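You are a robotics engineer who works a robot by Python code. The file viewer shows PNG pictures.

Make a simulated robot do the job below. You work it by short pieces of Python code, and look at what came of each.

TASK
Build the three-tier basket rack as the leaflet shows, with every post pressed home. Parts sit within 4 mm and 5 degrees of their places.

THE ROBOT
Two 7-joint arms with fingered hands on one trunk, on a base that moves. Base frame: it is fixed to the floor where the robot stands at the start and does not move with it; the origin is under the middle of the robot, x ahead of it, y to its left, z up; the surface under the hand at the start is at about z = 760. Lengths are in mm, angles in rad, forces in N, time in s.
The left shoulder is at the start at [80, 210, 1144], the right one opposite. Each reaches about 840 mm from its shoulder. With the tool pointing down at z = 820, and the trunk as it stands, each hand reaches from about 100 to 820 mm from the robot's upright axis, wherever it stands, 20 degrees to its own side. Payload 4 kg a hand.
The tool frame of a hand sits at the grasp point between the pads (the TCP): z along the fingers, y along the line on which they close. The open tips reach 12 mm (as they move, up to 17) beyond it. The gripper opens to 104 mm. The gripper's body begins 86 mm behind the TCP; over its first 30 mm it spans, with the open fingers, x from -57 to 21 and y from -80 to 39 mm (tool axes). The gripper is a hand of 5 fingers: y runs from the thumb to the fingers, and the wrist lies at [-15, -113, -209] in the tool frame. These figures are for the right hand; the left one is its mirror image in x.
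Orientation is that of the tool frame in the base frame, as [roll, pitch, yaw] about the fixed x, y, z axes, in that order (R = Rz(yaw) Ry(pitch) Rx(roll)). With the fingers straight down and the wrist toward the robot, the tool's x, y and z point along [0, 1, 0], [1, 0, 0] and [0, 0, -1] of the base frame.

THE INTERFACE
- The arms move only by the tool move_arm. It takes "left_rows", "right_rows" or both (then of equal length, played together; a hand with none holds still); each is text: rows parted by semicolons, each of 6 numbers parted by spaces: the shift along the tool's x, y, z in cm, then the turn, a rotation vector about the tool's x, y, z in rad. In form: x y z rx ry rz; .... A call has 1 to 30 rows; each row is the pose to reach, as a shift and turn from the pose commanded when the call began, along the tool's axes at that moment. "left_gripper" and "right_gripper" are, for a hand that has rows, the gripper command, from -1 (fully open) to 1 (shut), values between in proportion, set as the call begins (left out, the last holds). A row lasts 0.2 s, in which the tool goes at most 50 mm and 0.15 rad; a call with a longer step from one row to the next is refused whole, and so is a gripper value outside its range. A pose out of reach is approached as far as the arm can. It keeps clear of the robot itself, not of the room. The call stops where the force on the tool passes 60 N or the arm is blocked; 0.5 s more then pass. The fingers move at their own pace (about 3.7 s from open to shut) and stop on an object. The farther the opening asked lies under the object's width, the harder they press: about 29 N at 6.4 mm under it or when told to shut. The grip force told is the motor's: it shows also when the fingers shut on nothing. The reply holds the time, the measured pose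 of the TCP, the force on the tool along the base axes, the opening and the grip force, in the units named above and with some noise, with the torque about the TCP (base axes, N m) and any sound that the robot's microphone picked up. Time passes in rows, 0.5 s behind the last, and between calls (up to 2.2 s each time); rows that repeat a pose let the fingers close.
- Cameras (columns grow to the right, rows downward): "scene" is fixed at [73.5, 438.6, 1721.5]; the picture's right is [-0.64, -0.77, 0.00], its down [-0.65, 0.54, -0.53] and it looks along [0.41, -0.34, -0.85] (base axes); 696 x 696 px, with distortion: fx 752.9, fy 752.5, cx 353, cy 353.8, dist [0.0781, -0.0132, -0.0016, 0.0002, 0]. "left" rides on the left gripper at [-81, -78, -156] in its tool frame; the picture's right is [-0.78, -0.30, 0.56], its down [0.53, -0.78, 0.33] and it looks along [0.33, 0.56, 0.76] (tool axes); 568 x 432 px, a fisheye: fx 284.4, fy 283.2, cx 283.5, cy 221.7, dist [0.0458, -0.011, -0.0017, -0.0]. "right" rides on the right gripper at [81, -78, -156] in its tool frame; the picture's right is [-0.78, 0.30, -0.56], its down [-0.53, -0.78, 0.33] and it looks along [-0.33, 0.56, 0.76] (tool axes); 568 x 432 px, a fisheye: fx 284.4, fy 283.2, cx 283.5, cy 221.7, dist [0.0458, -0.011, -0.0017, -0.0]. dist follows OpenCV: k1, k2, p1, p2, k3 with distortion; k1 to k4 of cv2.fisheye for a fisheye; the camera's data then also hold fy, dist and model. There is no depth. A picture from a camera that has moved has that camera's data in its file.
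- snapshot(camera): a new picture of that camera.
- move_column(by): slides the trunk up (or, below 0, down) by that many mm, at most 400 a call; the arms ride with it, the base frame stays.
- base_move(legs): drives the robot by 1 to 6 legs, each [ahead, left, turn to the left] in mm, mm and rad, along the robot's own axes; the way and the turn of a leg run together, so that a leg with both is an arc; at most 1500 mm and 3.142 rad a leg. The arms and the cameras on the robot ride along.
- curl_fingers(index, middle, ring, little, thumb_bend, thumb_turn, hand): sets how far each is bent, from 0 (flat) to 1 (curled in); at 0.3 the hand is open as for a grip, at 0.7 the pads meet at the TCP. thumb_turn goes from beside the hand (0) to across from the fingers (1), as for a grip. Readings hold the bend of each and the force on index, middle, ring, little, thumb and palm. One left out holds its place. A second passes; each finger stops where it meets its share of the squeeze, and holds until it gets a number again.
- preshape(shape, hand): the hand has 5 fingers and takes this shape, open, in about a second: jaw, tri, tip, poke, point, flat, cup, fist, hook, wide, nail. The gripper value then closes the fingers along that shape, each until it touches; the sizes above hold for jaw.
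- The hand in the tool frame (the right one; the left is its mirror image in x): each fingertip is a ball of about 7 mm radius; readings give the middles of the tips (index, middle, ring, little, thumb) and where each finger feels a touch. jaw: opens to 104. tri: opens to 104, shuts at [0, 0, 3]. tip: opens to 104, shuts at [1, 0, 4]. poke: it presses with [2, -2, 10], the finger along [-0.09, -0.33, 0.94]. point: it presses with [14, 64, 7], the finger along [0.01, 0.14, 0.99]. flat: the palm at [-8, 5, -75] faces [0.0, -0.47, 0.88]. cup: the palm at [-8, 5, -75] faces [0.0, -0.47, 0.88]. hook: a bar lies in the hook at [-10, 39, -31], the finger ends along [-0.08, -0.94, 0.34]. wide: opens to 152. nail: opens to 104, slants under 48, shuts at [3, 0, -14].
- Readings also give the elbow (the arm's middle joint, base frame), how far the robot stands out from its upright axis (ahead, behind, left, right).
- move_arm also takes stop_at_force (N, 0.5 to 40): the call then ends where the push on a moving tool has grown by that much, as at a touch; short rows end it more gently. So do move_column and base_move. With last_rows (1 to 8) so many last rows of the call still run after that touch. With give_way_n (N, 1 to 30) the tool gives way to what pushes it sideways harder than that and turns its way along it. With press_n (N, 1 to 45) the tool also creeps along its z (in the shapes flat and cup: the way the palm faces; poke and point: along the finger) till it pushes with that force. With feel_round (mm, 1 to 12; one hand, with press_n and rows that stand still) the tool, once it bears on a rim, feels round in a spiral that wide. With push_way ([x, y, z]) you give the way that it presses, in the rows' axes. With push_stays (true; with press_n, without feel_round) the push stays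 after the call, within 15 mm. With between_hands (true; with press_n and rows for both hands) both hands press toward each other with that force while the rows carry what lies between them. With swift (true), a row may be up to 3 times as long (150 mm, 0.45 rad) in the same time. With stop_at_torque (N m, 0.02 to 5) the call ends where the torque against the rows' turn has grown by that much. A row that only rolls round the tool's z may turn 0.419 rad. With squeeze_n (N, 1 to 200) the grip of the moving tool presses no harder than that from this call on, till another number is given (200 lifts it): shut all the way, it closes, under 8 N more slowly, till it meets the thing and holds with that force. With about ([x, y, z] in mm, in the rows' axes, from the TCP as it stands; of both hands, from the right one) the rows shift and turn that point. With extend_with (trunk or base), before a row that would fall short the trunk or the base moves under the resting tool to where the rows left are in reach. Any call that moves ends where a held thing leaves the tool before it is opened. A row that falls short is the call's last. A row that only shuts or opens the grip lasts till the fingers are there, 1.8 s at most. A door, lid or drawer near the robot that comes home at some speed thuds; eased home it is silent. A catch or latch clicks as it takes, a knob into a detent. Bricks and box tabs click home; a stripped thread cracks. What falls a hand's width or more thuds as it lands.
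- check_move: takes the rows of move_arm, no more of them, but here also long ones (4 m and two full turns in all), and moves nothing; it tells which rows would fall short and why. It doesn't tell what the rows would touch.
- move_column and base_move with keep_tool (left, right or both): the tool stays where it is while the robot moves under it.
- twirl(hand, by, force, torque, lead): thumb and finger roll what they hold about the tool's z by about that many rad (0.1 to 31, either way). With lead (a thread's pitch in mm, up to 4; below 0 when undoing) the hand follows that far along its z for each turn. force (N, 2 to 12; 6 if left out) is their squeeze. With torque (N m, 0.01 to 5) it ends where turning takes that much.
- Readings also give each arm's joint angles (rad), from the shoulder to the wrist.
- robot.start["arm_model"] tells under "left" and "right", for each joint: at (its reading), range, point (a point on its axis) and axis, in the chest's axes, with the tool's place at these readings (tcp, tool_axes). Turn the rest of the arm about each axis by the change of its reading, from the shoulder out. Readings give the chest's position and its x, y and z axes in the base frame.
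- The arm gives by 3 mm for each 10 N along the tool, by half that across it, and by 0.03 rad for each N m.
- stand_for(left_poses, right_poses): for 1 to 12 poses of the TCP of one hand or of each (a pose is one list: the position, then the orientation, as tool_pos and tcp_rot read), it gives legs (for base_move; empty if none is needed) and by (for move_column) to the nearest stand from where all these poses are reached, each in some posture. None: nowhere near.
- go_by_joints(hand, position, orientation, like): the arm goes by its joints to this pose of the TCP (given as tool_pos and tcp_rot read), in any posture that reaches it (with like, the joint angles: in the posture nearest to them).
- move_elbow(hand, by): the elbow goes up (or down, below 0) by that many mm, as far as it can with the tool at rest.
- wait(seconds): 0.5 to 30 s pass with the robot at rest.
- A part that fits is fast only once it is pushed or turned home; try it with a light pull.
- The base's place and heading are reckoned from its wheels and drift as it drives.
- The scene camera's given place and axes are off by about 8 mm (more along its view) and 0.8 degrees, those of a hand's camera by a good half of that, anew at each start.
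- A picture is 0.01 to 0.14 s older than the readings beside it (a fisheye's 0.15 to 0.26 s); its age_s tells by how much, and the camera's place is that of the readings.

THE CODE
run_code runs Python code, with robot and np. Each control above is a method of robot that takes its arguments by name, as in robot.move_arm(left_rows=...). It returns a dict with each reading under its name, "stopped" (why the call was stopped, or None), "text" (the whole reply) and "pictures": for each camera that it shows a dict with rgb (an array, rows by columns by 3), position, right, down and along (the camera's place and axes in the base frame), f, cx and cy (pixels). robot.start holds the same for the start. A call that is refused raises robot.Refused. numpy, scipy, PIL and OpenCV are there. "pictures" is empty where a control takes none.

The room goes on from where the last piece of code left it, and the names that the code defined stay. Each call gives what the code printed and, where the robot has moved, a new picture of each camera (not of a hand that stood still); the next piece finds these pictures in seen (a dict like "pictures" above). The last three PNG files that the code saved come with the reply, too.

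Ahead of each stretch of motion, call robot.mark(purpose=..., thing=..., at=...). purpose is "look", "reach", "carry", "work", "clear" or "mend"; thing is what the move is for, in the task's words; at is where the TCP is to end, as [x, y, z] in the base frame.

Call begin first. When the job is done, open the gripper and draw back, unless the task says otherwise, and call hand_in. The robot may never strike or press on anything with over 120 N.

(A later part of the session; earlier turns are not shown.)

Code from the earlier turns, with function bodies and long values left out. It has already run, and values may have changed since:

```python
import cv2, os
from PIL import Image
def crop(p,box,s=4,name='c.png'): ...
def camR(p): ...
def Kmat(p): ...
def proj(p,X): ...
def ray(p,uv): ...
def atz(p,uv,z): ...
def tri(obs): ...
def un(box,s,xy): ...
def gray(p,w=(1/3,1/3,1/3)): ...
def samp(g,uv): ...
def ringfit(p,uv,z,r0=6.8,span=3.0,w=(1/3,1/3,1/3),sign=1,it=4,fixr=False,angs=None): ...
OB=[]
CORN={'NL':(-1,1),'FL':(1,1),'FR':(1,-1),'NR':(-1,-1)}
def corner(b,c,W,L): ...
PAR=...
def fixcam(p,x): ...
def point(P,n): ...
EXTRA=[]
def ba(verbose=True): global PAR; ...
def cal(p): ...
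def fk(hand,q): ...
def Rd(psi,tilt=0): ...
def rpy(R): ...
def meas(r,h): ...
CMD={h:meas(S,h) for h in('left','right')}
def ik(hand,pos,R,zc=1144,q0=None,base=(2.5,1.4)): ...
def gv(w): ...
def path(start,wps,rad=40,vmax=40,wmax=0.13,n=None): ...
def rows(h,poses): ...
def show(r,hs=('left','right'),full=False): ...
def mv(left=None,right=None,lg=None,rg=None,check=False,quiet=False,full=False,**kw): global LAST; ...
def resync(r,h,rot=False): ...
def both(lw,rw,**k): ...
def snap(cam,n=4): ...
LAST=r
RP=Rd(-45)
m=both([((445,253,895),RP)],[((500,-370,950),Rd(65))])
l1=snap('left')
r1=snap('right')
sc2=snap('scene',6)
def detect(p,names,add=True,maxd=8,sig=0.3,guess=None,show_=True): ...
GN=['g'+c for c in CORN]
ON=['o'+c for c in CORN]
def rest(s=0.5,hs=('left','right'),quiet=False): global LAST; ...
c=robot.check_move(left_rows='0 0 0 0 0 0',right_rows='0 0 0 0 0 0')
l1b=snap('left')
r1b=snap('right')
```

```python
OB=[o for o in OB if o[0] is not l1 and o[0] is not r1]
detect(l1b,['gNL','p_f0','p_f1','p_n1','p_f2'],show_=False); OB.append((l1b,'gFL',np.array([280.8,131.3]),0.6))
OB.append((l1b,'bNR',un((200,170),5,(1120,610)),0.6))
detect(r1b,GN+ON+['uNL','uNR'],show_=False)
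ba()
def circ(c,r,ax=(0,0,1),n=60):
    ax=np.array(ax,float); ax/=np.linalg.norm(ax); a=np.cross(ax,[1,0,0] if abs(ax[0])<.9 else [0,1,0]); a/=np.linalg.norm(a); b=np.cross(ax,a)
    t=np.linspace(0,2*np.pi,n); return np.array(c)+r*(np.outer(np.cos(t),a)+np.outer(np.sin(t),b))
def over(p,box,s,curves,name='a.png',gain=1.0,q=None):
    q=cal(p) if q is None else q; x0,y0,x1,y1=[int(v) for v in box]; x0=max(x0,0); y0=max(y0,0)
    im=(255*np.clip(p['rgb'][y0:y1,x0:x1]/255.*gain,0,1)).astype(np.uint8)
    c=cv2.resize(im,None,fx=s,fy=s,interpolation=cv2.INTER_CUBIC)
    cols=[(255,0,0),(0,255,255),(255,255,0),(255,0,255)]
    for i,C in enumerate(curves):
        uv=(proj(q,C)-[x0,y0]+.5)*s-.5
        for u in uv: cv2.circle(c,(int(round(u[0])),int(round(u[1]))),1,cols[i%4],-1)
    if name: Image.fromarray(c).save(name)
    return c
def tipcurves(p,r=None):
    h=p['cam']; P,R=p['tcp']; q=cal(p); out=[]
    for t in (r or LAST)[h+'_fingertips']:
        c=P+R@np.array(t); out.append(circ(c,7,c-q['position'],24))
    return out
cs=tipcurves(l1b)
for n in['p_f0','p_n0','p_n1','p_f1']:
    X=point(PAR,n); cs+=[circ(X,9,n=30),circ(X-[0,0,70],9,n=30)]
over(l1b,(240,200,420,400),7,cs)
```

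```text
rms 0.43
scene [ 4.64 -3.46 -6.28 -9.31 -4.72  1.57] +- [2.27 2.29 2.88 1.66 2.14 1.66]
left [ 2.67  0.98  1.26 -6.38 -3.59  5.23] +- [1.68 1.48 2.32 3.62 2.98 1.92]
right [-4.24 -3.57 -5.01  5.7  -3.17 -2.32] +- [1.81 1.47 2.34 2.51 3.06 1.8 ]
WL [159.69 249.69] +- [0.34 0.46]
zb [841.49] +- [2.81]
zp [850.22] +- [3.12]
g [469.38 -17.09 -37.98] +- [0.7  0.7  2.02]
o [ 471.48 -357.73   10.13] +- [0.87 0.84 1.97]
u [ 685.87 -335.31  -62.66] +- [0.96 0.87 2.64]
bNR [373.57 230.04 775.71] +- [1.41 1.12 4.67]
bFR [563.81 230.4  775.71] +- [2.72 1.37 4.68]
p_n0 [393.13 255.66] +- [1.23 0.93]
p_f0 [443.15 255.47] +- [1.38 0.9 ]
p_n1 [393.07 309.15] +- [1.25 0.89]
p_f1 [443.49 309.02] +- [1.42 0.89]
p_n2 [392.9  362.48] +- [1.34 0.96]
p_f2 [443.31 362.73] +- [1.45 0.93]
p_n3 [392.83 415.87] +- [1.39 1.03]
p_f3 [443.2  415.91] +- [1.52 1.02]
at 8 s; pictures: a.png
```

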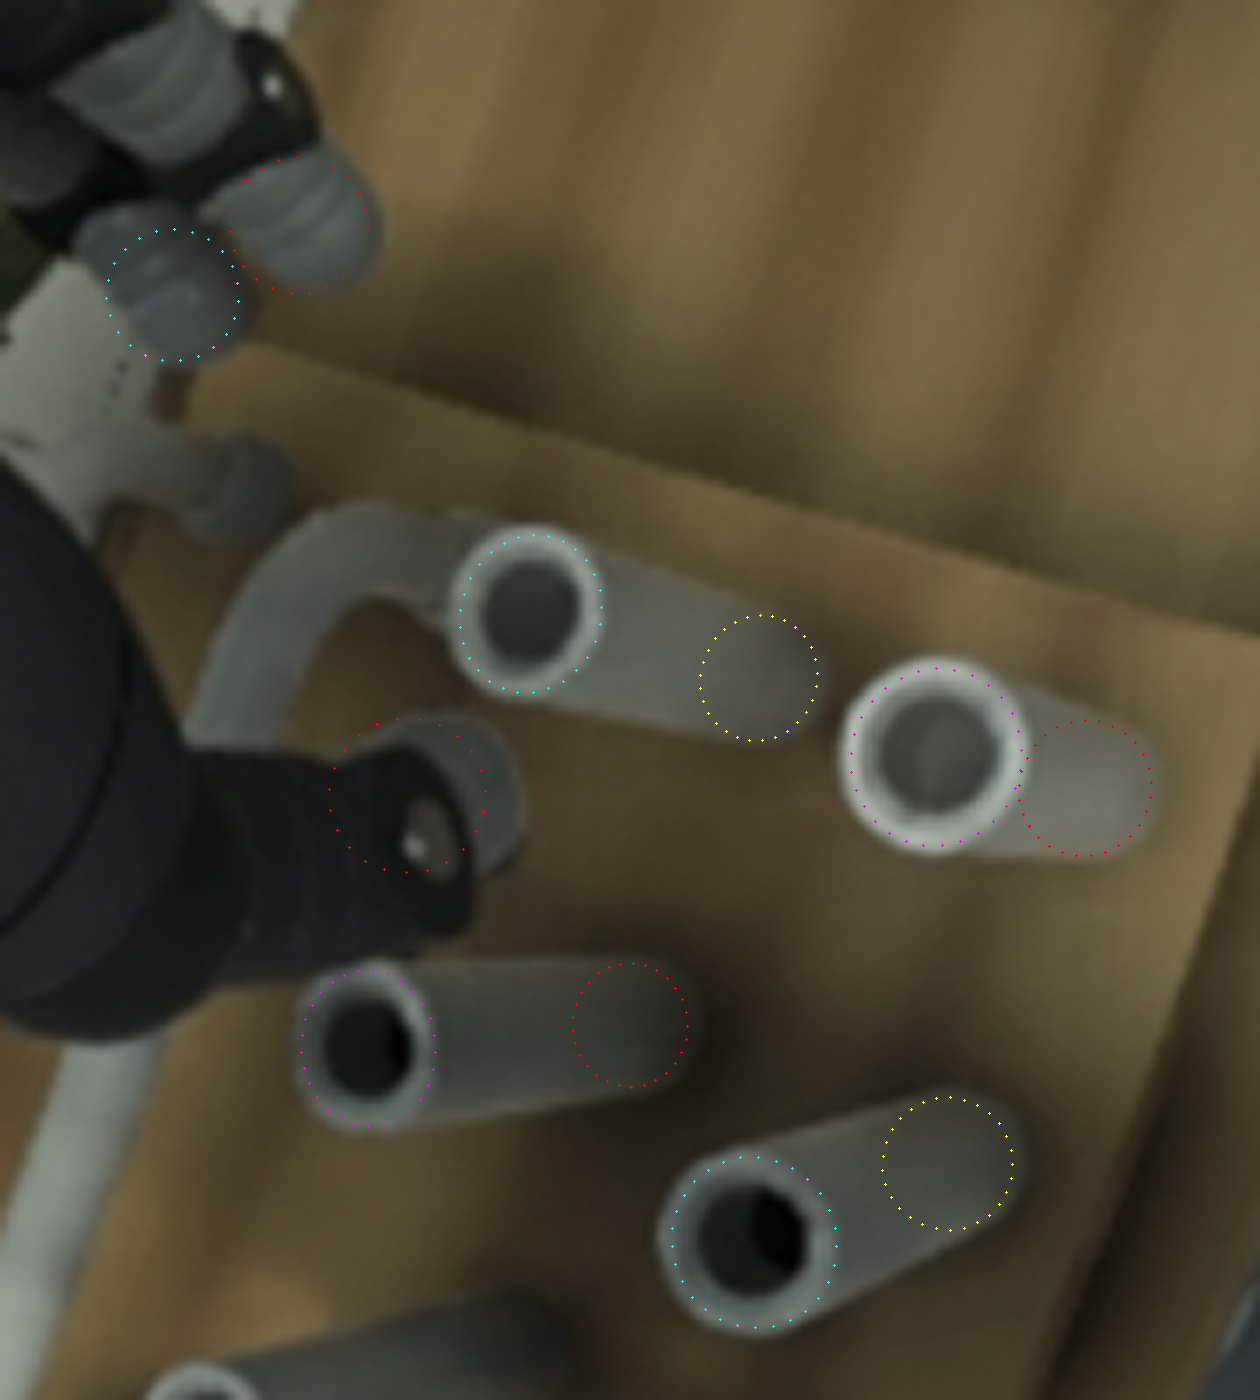

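```python
TIPOB=[]
def addtips(p,r,uvs,sigs):
    P,R=p['tcp']
    for i,uv in uvs.items():
        X=P+R@np.array(r[p['cam']+'_fingertips'][i]); s=sigs[i]
        EXTRA.append(lambda PP,X=X,uv=np.array(uv),s=s,p=p:(proj(fixcam(p,PP[p['cam']]),X)[0]-uv)/s)
addtips(l1b,LAST,{0:un((240,200),7,(312,222)),1:un((240,200),7,(185,297)),4:un((240,200),7,(440,795))},{0:1.2,1:1.2,4:3})
ba()
def aim(h,pos,R=None):
    p,Rm=meas(LAST,h); e=p-CMD[h][0]
    return (np.array(pos,float)-e, CMD[h][1] if R is None else R)
OFF=np.array([-0.7,-0.4,0])
def gpos(n,z): return np.r_[(point(PAR,n)-RP@OFF)[:2],z]
g=gpos('p_f0',830)
robot.mark(purpose='reach',thing='post',at=g.tolist())
r=mv(left=path(CMD['left'],[aim('left',g+[0,0,40]),aim('left',g)],vmax=22),lg=gv(40))
rest(hs=['left'])
l2=snap('left')
X=point(PAR,'p_f0')
over(l2,(210,180,420,380),6,tipcurves(l2)+[circ(X,10,n=30),circ(X-[0,0,70],10,n=30)])
detect(l2,['gNL','gFL','p_f0','p_n0','p_f1','p_n1','p_f2'],add=False)
```

```text
rms 0.43
scene [ 4.34 -4.03 -8.12 -9.15 -4.72  1.99] +- [2.25 1.84 1.91 1.66 2.13 1.6 ]
left [ 1.53  0.96  0.01 -5.6  -4.1   5.21] +- [0.77 0.96 1.52 3.5  2.82 1.9 ]
right [-3.52 -4.35 -6.32  5.44 -2.95 -1.96] +- [1.28 1.16 1.49 2.49 3.02 1.77]
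WL [159.77 249.78] +- [0.31 0.41]
zb [843.05] +- [1.38]
zp [851.79] +- [2.05]
g [469.45 -16.82 -38.51] +- [0.68 0.61 1.95]
o [ 471.38 -357.56    9.66] +- [0.85 0.83 1.91]
u [ 685.91 -335.25  -63.17] +- [0.96 0.87 2.6 ]
bNR [373.75 230.44 777.1 ] +- [1.35 0.93 4.08]
bFR [564.16 230.7  777.1 ] +- [2.68 1.25 4.09]
p_n0 [393.23 256.09] +- [1.14 0.67]
p_f0 [443.3  255.89] +- [1.29 0.61]
p_n1 [393.21 309.59] +- [1.15 0.62]
p_f1 [443.64 309.45] +- [1.32 0.62]
p_n2 [393.03 362.94] +- [1.24 0.72]
p_f2 [443.47 363.16] +- [1.35 0.69]
p_n3 [392.99 416.35] +- [1.29 0.8 ]
p_f3 [443.39 416.38] +- [1.43 0.78]
t 8.8 stopped None
   left joints allow a turn about the tool's z of : [2.618, -1.92]
left [441.7 255.9 829.1] err [-0.67 -1.3  -0.4 ] rot err mrad [-1.7   2.54 -0.4 ] F [-0.6, 0.1, 0.9] M [0.0, 0.02, -0.05] w 38.6 gf 0.1 [0.0, 0.0, 0.0, 0.0, 0.0, 0.0]
t 9.3 stopped None
   left_mean force : [0.17, 0.06, 0.23]
   right_mean force : [0.23, 0.17, -0.25]
left [441.6 255.7 829.5] err [-0.77 -1.5   0.  ] rot err mrad [-1.7   2.54 -0.4 ] F [-0.8, 0.6, -0.7] M [-0.01, 0.01, 0.0] w 38.6 gf 0.0 [0.1, 0.0, 0.0, 0.1, 0.0, 0.1]
gNL left [395.56  81.55] d [-0.09  0.06] r 5.94 rms 0.12 in 1.00 xy [394.49 111.11] OK
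gFL left [242.73  95.56] d [ 0.3  -0.38] r 5.41 rms 0.48 in 1.00 xy [553.9  104.44] OK
p_f0 left [260.14 264.54] d [-0.9  -0.72] r 6.02 rms 0.20 in 1.00 xy [444.19 255.67] OK
p_n0 left [330.66 289.47] d [ 0.28 -1.6 ] r 6.59 rms 0.49 in 1.00 xy [393.38 255.26] OK
p_f1 left [231.29 344.01] d [-0.66 -0.23] r 6.03 rms 0.86 in 1.00 xy [444.22 309.57] rej
p_n1 left [294.77 384.  ] d [-0.32 -0.56] r 6.14 rms 0.24 in 1.00 xy [393.51 309.4 ] OK
p_f2 left [207.07 412.7 ] d [-0.4  -0.53] r 6.07 rms 0.13 in 1.00 xy [443.95 363.06] OK
at 9 s; pictures: scene, left, a.png
```

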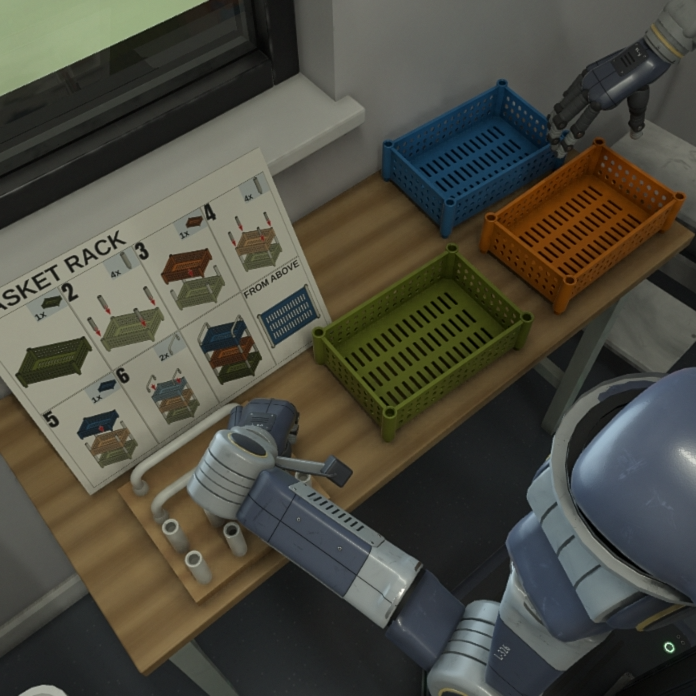

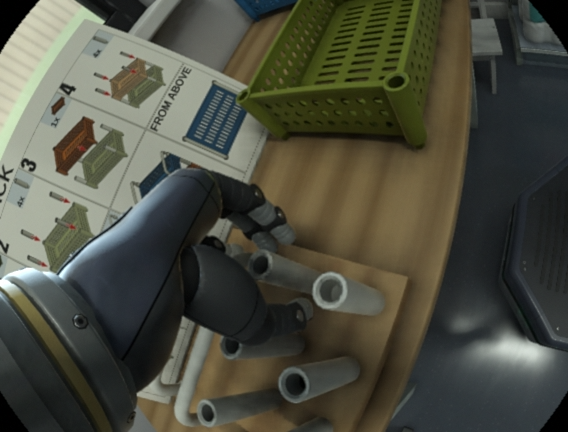

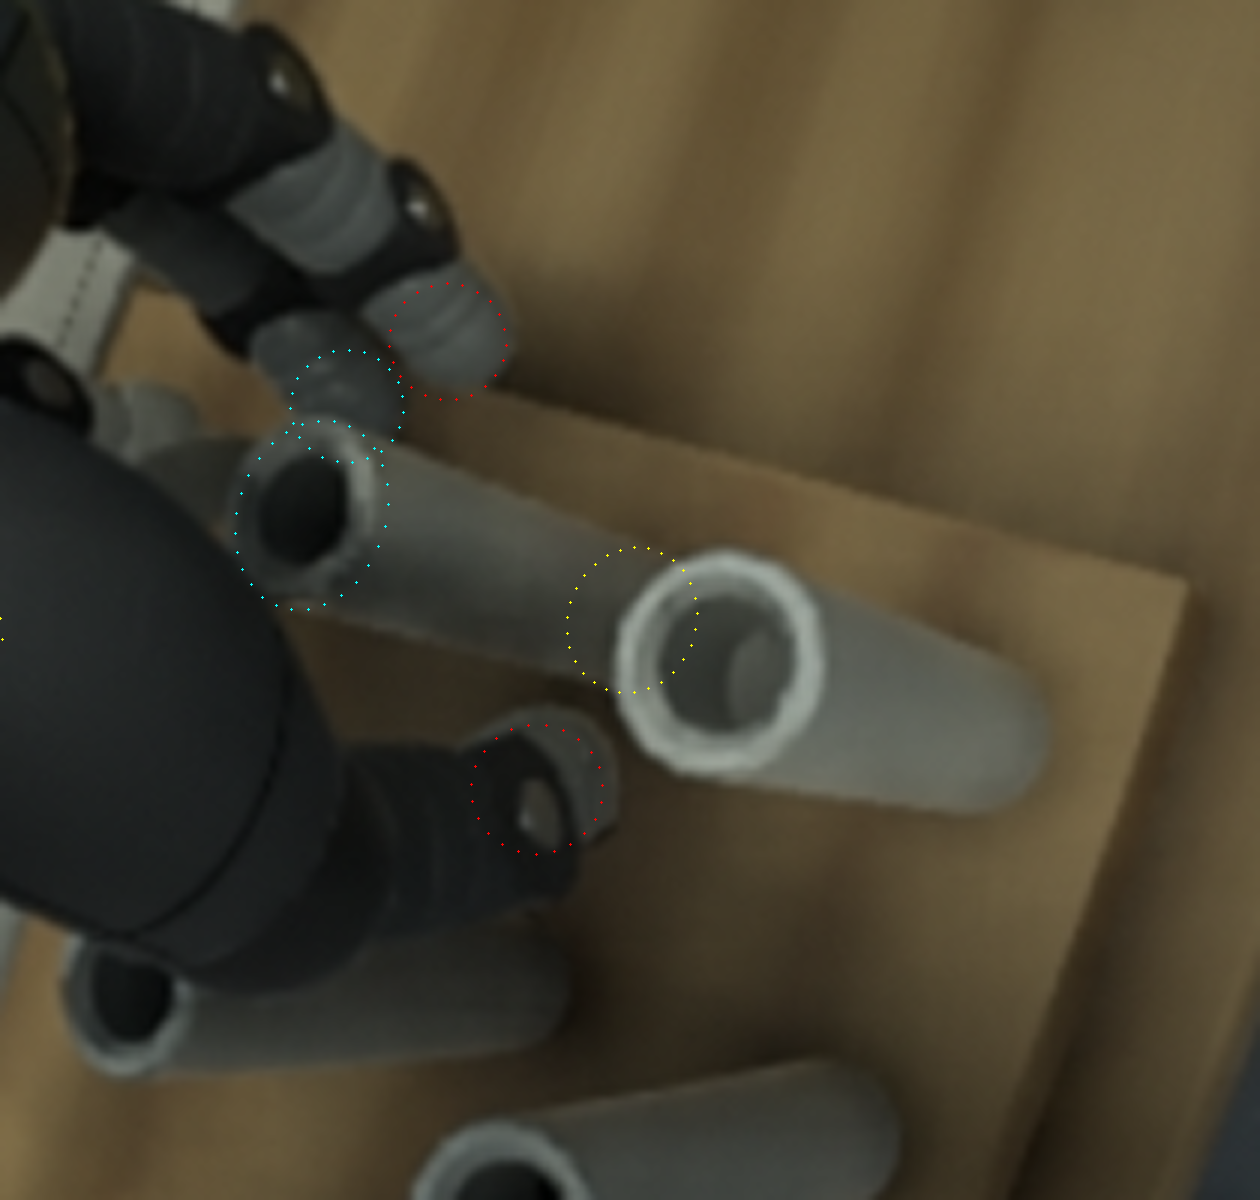

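```python
detect(l2,['gNL','gFL','p_f0','p_n1','p_f2'],show_=False); OB.append((l2,'bNR',un((210,180),6,(1188,580)),0.6)); OB.append((l2,'p_n0',un((210,180),6,(719,662)),0.5))
ba()
g=gpos('p_f0',830); print(g)
a=aim('left',g+[0.6,0,0])
r=mv(left=[a,a,a,a,a],lg=1,full=True)
print(r['text'])
l3=snap('left')
X=point(PAR,'p_f0')
over(l3,(210,180,420,380),6,tipcurves(l3)+[circ(X,10,n=30),circ(X-[0,0,70],10,n=30)])
detect(l3,['gNL','p_f0','p_n1','p_f2'],add=False)
```

```text
rms 0.44
scene [ 4.88 -4.1  -7.78 -9.12 -4.88  1.29] +- [2.19 1.82 1.81 1.64 2.11 1.54]
left [ 1.56  0.52 -1.   -7.62 -4.07  4.75] +- [0.65 0.84 1.33 2.73 1.96 1.63]
right [-3.32 -3.98 -6.37  5.96 -3.08 -2.52] +- [1.23 1.1  1.4  2.48 3.02 1.73]
WL [159.76 249.74] +- [0.29 0.4 ]
zb [843.13] +- [1.23]
zp [853.41] +- [1.58]
g [469.33 -17.15 -37.73] +- [0.66 0.55 1.88]
o [ 471.54 -357.84   10.41] +- [0.84 0.79 1.85]
u [ 685.99 -335.37  -62.39] +- [0.96 0.85 2.55]
bNR [372.86 230.49 779.02] +- [1.17 0.75 3.68]
bFR [562.79 230.86 779.02] +- [2.37 1.16 3.69]
p_n0 [392.58 255.89] +- [0.92 0.56]
p_f0 [442.43 255.88] +- [1.03 0.52]
p_n1 [392.28 309.3 ] +- [0.92 0.56]
p_f1 [442.61 309.26] +- [1.03 0.57]
p_n2 [392.12 362.56] +- [1.01 0.65]
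p_f2 [442.38 362.81] +- [1.04 0.63]
p_n3 [392.02 415.85] +- [1.05 0.71]
p_f3 [442.29 415.93] +- [1.13 0.7 ]
[443.21 256.09 830.  ]
t 10.8 stopped None
   left_mean force : [0.04, 0.03, 0.27]
   left_touch : [[-6.9, 7.0, 3.7], [6.0, 8.2, 3.2], None, None, [-0.3, -9.1, 3.3]]
   right_mean force : [0.11, -0.05, -0.14]
   left joints allow a turn about the tool's z of : [2.618, -1.92]
left [444.5 254.9 830.1] err [-0.08 -2.69  0.1 ] rot err mrad [-1.7   2.54 -0.4 ] F [-0.9, 0.2, 0.2] M [-0.01, 0.01, 0.0] w 12.1 gf 29.1 [7.4, 7.2, 0.1, 0.0, 14.7, 0.1]
   tips [[-9.4, 11.7, 4.5], [9.3, 12.1, 4.2], [24.9, -7.5, -57.0], [36.2, -7.3, -62.8], [-0.1, -14.5, 3.5]] bend [0.67, 0.67, 0.96, 0.97, 0.65, 1.0] q [1.225, 0.241, -0.958, 1.501, 0.77, -1.326, -1.105] elbow [81.7, 268.7, 999.6] chest [2.1, 0.4, 1294.4]
time: 10.8
left_tool_pos: [444.5, 254.9, 830.1]
left_tcp_rot: [-3.141, 0.003, 0.785]
left_force: [-0.9, 0.2, 0.2]
left_mean force: [0.04, 0.03, 0.27]
left_moment: [-0.01, 0.01, 0.0]
left_width: 12.1
left_gripper_force: 29.1
left_shape: tri
left_bend: [0.67, 0.67, 0.96, 0.97, 0.65, 1.0]
left_finger forces: [7.4, 7.2, 0.1, 0.0, 14.7, 0.1]
left_fingertips: [[-9.4, 11.7, 4.5], [9.3, 12.1, 4.2], [24.9, -7.5, -57.0], [36.2, -7.3, -62.8], [-0.1, -14.5, 3.5]]
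left_touch: [[-6.9, 7.0, 3.7], [6.0, 8.2, 3.2], -, -, [-0.3, -9.1, 3.3]]
left_joint angles: [1.225, 0.241, -0.958, 1.501, 0.77, -1.326, -1.105]
left_elbow: [81.7, 268.7, 999.6]
right_tool_pos: [496.2, -369.8, 951.2]
right_tcp_rot: [3.141, 0.0, 2.702]
right_force: [-0.9, 0.0, 0.4]
right_mean force: [0.11, -0.05, -0.14]
right_moment: [0.01, -0.04, 0.0]
right_width: 103.5
right_gripper_force: 0.0
right_shape: jaw
right_bend: [0.3, 0.3, 0.3, 0.3, 0.3, 0.97]
right_finger forces: [0.0, 0.1, 0.0, 0.1, 0.0, 0.1]
right_fingertips: [[5.9, 57.7, 2.7], [-10.4, 58.8, 3.7], [-27.9, 58.9, -0.4], [-43.2, 56.9, -18.6], [-0.1, -59.7, 2.1]]
right_joint angles: [1.154, 0.99, -1.143, 1.147, 1.492, -1.482, -1.302]
right_elbow: [163.6, -443.3, 1122.3]
left joints allow a turn about the tool's z of: [2.618, -1.92]
trunk travel left (down, up): [-669.0, 171.0]
robot x, y, heading: [1.2, -0.2, -0.007]
stands out: [569.0, 270.0, 404.0, 534.0]
chest position: [2.1, 0.4, 1294.4]
chest axes: [[1.0, 0.0, -0.0022], [0.0, 1.0, 0.0006], [0.0022, -0.0006, 1.0]]
gNL left [400.21  81.81] d [0.77 2.17] r 5.87 rms 0.15 in 1.00 xy [393.32 112.81] OK
p_f0 left [263.86 265.84] d [0.48 1.29] r 6.09 rms 0.60 in 0.98 xy [441.73 256.51] rej
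p_n1 left [300.12 386.18] d [1.22 0.32] r 5.98 rms 0.09 in 1.00 xy [391.57 309.11] OK
p_f2 left [210.73 415.03] d [1.69 0.17] r 5.89 rms 0.12 in 1.00 xy [440.99 361.91] OK
at 11 s; pictures: scene, left, a.png
```

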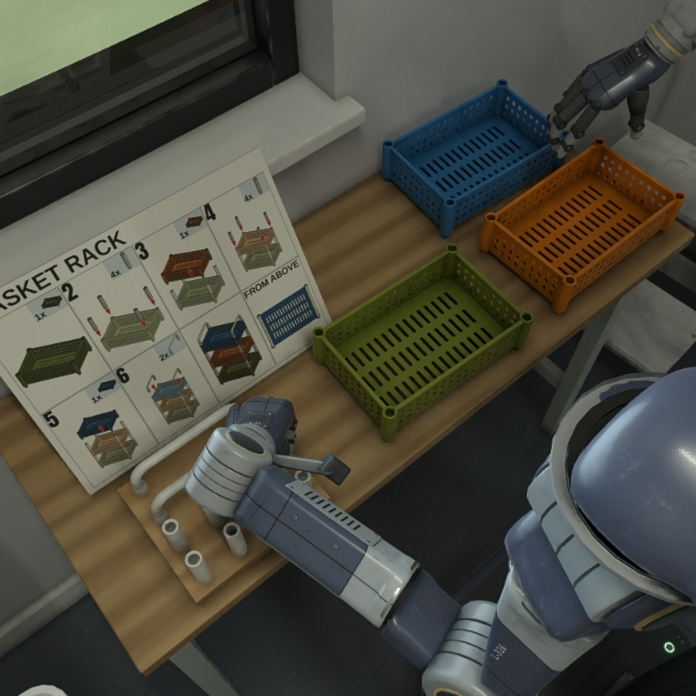

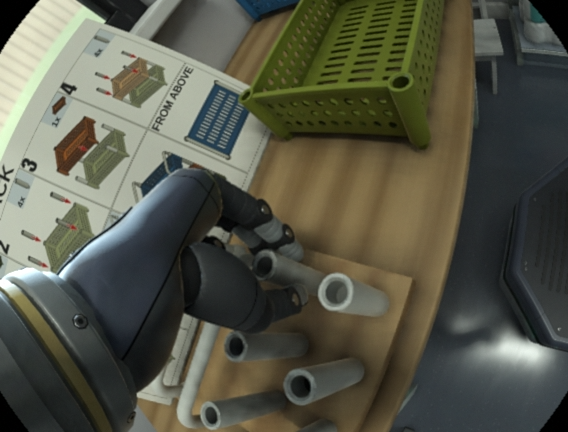

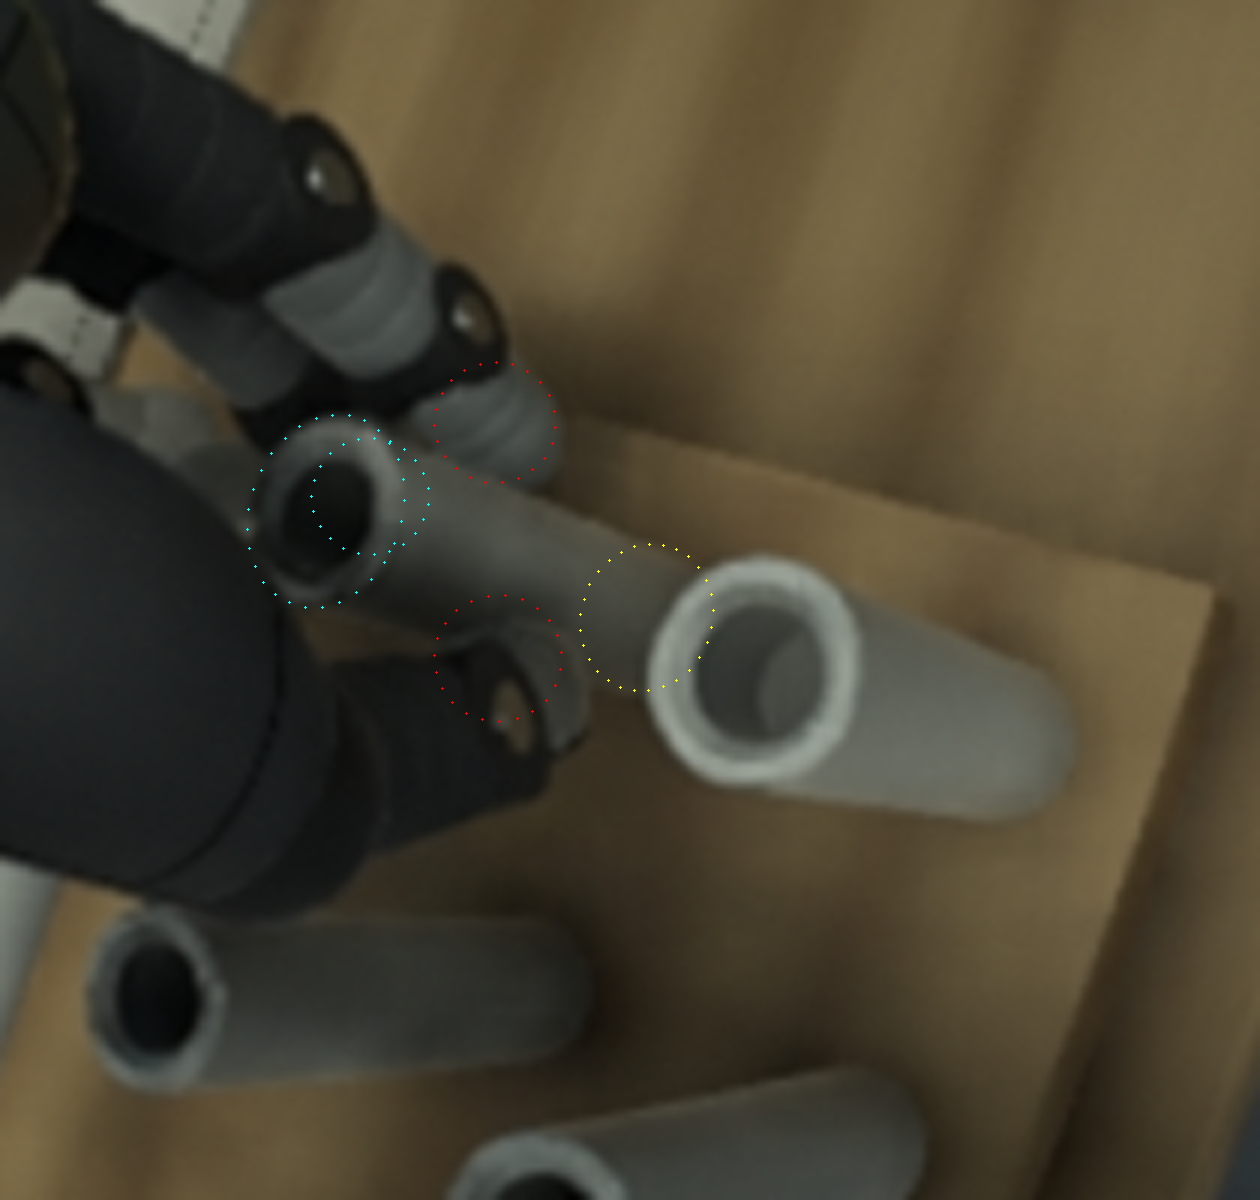

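```python
T=point(PAR,'gFR'); print(T)
tgt=np.r_[T[:2],925]
robot.mark(purpose='carry',thing='post',at=[T[0],T[1],893])
p0=CMD['left'][0]
ps=path(CMD['left'],[(p0+[0,0,22],RP)],vmax=14,n=2)
ps+=path(ps[-1],[(np.r_[p0[:2],950],RP),(np.r_[T[:2],950],RP),(tgt,RP)],rad=30)
r=mv(left=ps+[ps[-1]]*2,full=True)
l4=snap('left'); r4=snap('right'); sc4=snap('scene',6)
P,R=l4['tcp']
cs=[circ(T,10,n=30),circ(P+R@[0.2,0.5,-23],10,n=30),circ(P+R@[0.2,0.5,49],10,n=30),circ(P+R@[0.2,0.5,63],6,n=30)]
def around(p,X,h): 
    u=proj(cal(p),X)[0]; return (u[0]-h,u[1]-h,u[0]+h,u[1]+h)
over(l4,around(l4,T+[0,0,45],70),8,cs,'a.png',1.4)
over(r4,around(r4,T+[0,0,45],60),8,cs,'b.png',1.6)
over(sc4,around(sc4,T+[0,0,45],60),8,cs,'c.png',1.4)
```

```text
[ 544.45 -144.94  843.13]
t 15.2 stopped None
   left_mean force : [0.28, 0.04, -0.04]
   left_touch : [[-5.3, 3.8, 5.9], [8.7, 18.3, 7.2], None, None, [-1.3, 3.2, 0.6]]
   right_mean force : [-0.04, -0.16, 0.35]
   left joints allow a turn about the tool's z of : [1.047, -1.571]
left [ 542.7 -146.3  924.9] err [-1.75 -1.36 -0.1 ] rot err mrad [-1.7   2.54 -0.4 ] F [0.0, 0.1, -1.2] M [0.0, 0.0, 0.03] w 4.6 gf 28.9 [29.3, 30.1, 0.0, 0.1, 24.1, 0.1]
   tips [[-8.4, 2.5, 2.3], [11.9, 21.6, 8.0], [24.9, -3.6, -65.8], [36.9, -4.5, -71.3], [-0.6, -1.2, -0.9]] bend [0.72, 0.56, 1.0, 1.0, 0.7, 1.0] q [-0.15, 0.873, -0.923, 1.066, 0.562, -1.023, 0.168] elbow [300.6, 190.5, 1094.0] chest [3.1, -2.1, 1294.2]
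at 15 s; pictures: scene, left, a.png, b.png, c.png
```

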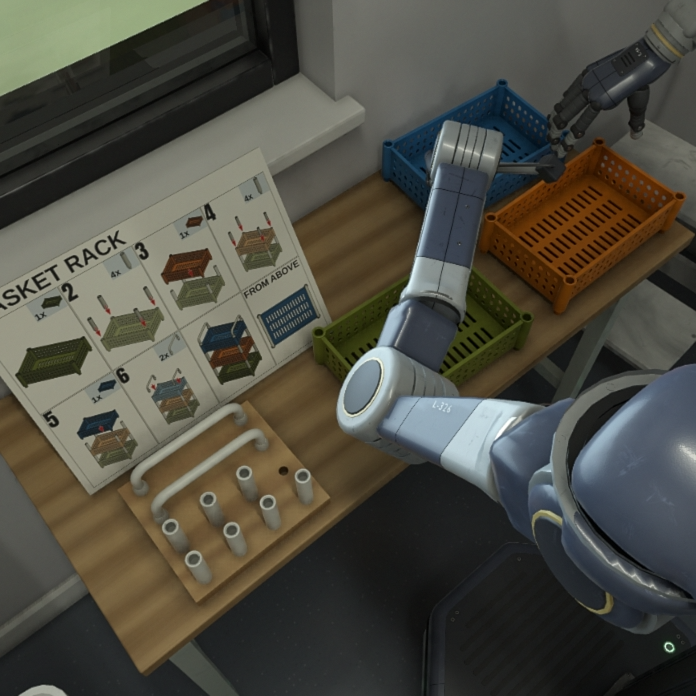

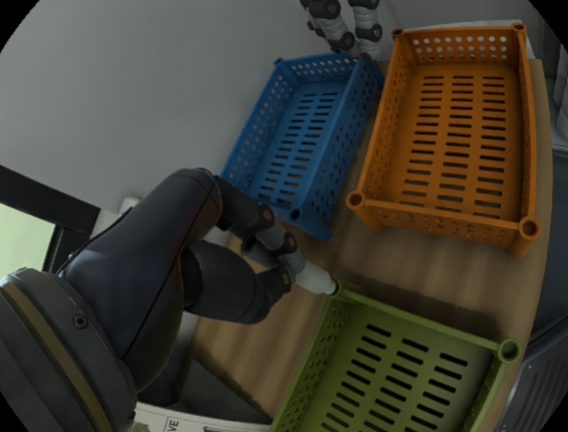

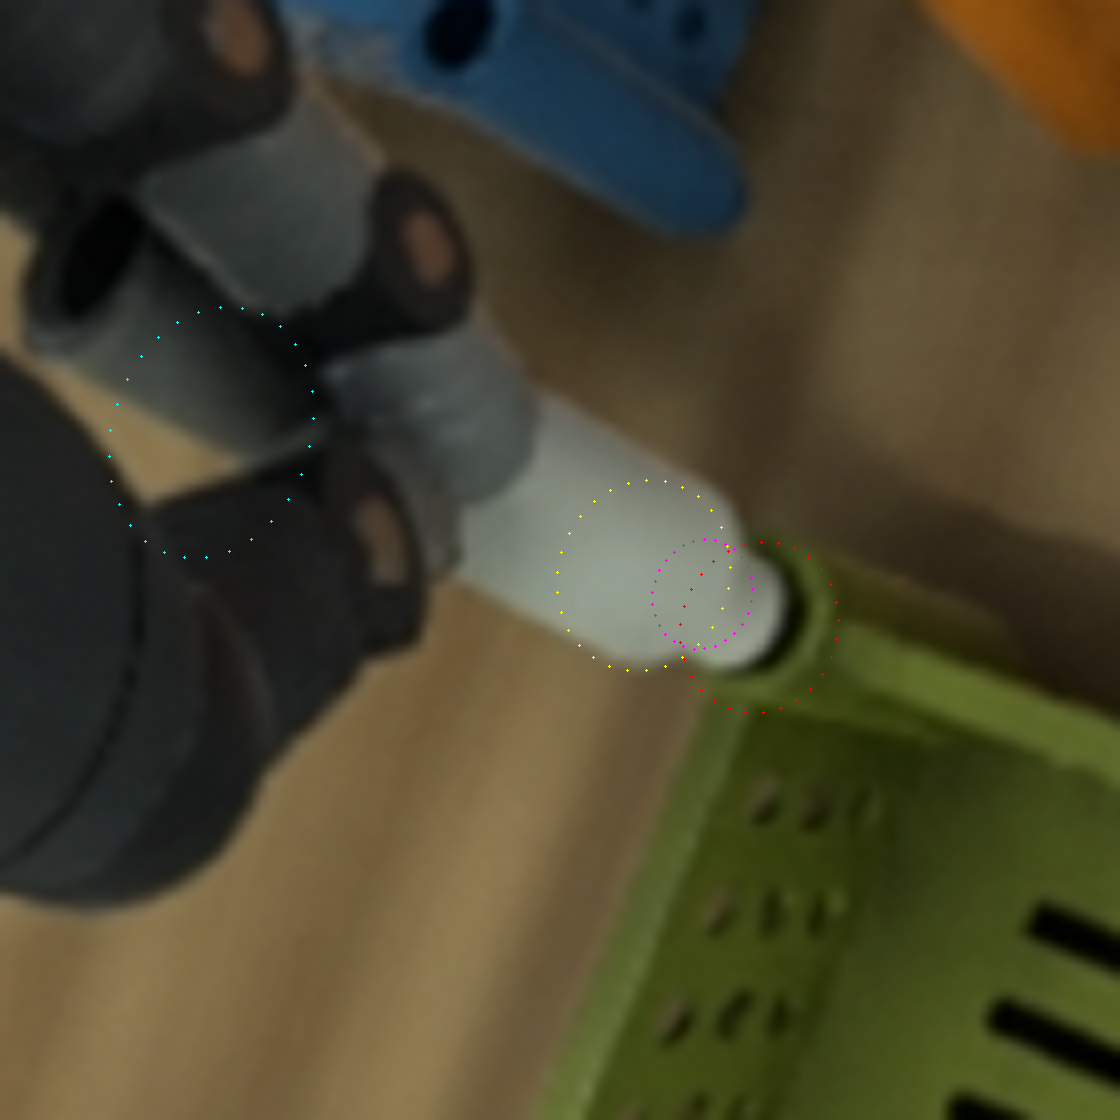

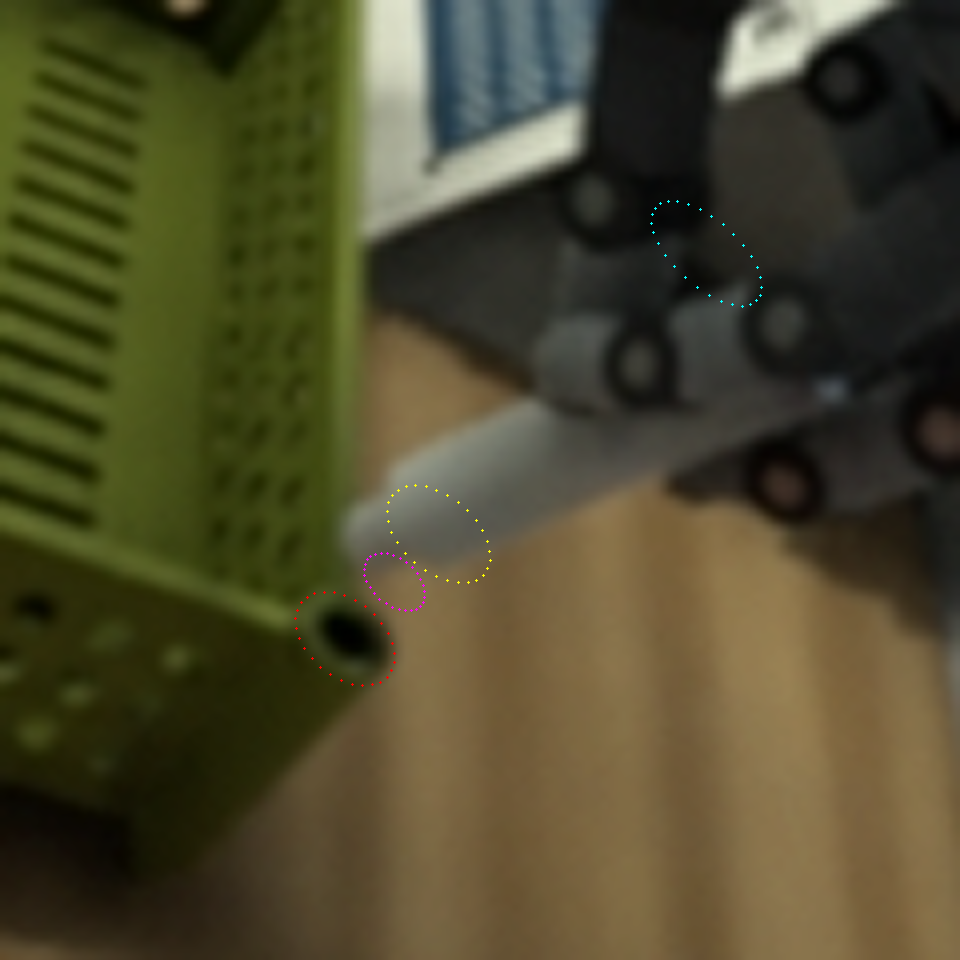

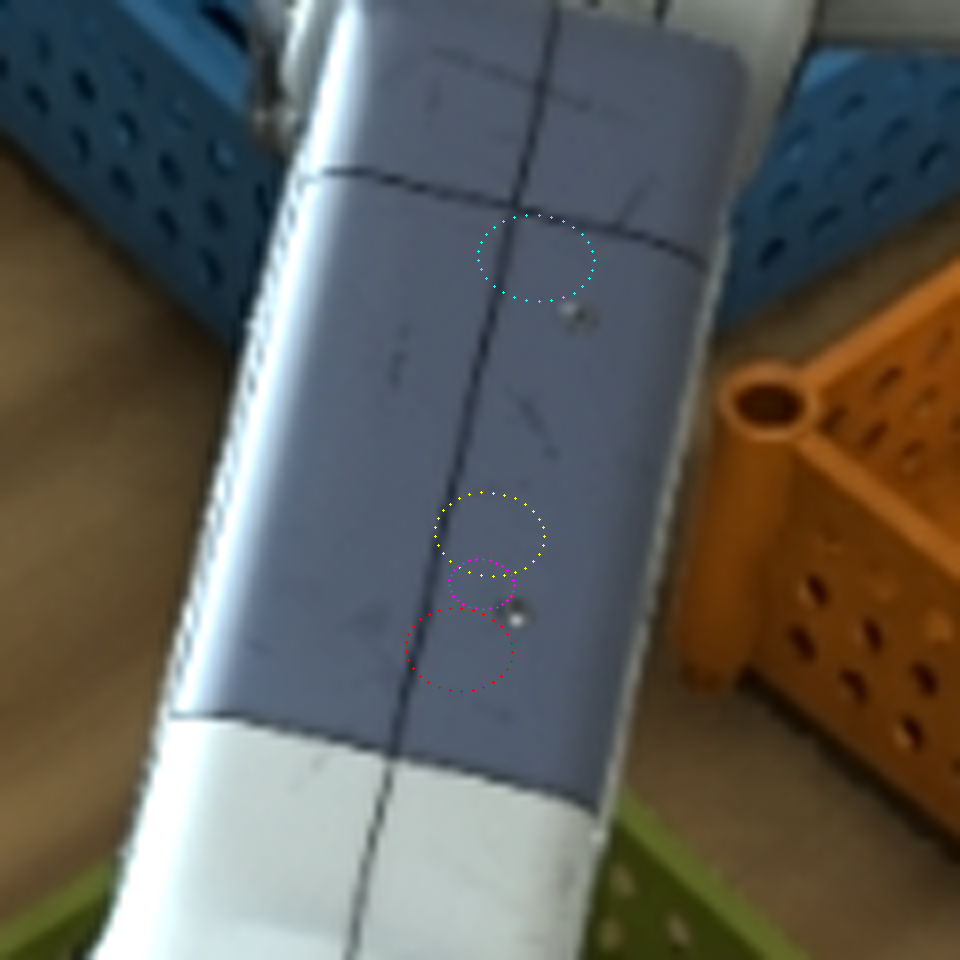

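```python
r=robot.wait(seconds=1.0); LAST=r; show(r,['left'],True)
l5=snap('left',6); r5=snap('right',6)
def postcurves(b,ax,Lp=72,Ls=12):
    return [circ(b,10,ax,30),circ(b+ax*Lp,10,ax,30),circ(b-ax*Ls,5.5,ax,20),circ(b+ax*Lp,6,ax,20)]
bl_=[int(v) for v in around(l4,T+[0,0,45],70)]; br_=[int(v) for v in around(r4,T+[0,0,45],60)]
tip,e=tri([(cal(l4),un(bl_,8,(732,612))),(cal(r4),un(br_,8,(367,543)))]); print(tip,e)
sh,e=tri([(cal(l4),un(bl_,8,(655,562))),(cal(r4),un(br_,8,(440,510)))]); print(sh,e)
top,e=tri([(cal(l4),un(bl_,8,(102,258))),(cal(r4),un(br_,8,(840,335)))]); print(top,e,np.linalg.norm(top-sh))
ax=(top-sh)/np.linalg.norm(top-sh); print(ax,np.degrees(np.arccos(ax[2])))
P,R=l5['tcp']; print(R.T@(top-P),R.T@(sh-P))
cs=postcurves(sh,ax)+[circ(T,10,n=30)]
over(l5,bl_,8,cs,'a.png',1.4); over(r5,br_,8,cs,'b.png',1.8)
```

```text
t 16.2 stopped None
   left_mean force : [-0.06, 0.1, -0.11]
   left_touch : [[-4.6, 3.6, 5.8], [8.8, 18.9, 7.1], None, None, [-1.0, 3.0, 1.1]]
   right_mean force : [0.25, -0.11, 0.05]
left [ 542.6 -146.3  924.9] err [-1.85 -1.36 -0.1 ] rot err mrad [-1.7   2.54 -0.4 ] F [0.3, 0.5, -0.6] M [0.04, 0.02, 0.03] w 4.7 gf 28.7 [29.5, 30.6, 0.1, 0.1, 24.3, 0.1]
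   tips [[-8.9, 2.6, 2.4], [11.9, 21.6, 8.0], [24.9, -3.6, -65.8], [36.9, -4.5, -71.3], [-0.6, -1.2, -0.9]] bend [0.72, 0.56, 1.0, 1.0, 0.7, 1.0] q [-0.15, 0.873, -0.923, 1.066, 0.562, -1.023, 0.168] elbow [300.6, 190.5, 1094.0] chest [3.1, -2.2, 1294.2]
[ 535.14 -145.85  867.64] [array([0.8, 0.4]), array([0.6, 0.1])]
[ 538.85 -148.33  882.31] [array([-0.3, -0.1]), array([-0.2, -0. ])]
[ 561.08 -156.85  950.73] [array([-3.4, -1.5]), array([-2.1,  0.2])] 72.44021489322198
[ 0.31 -0.12  0.94] 19.186515425293745
[  5.54  20.51 -25.86] [-3.97 -1.19 42.6 ]
at 16 s; pictures: scene, a.png, b.png
```

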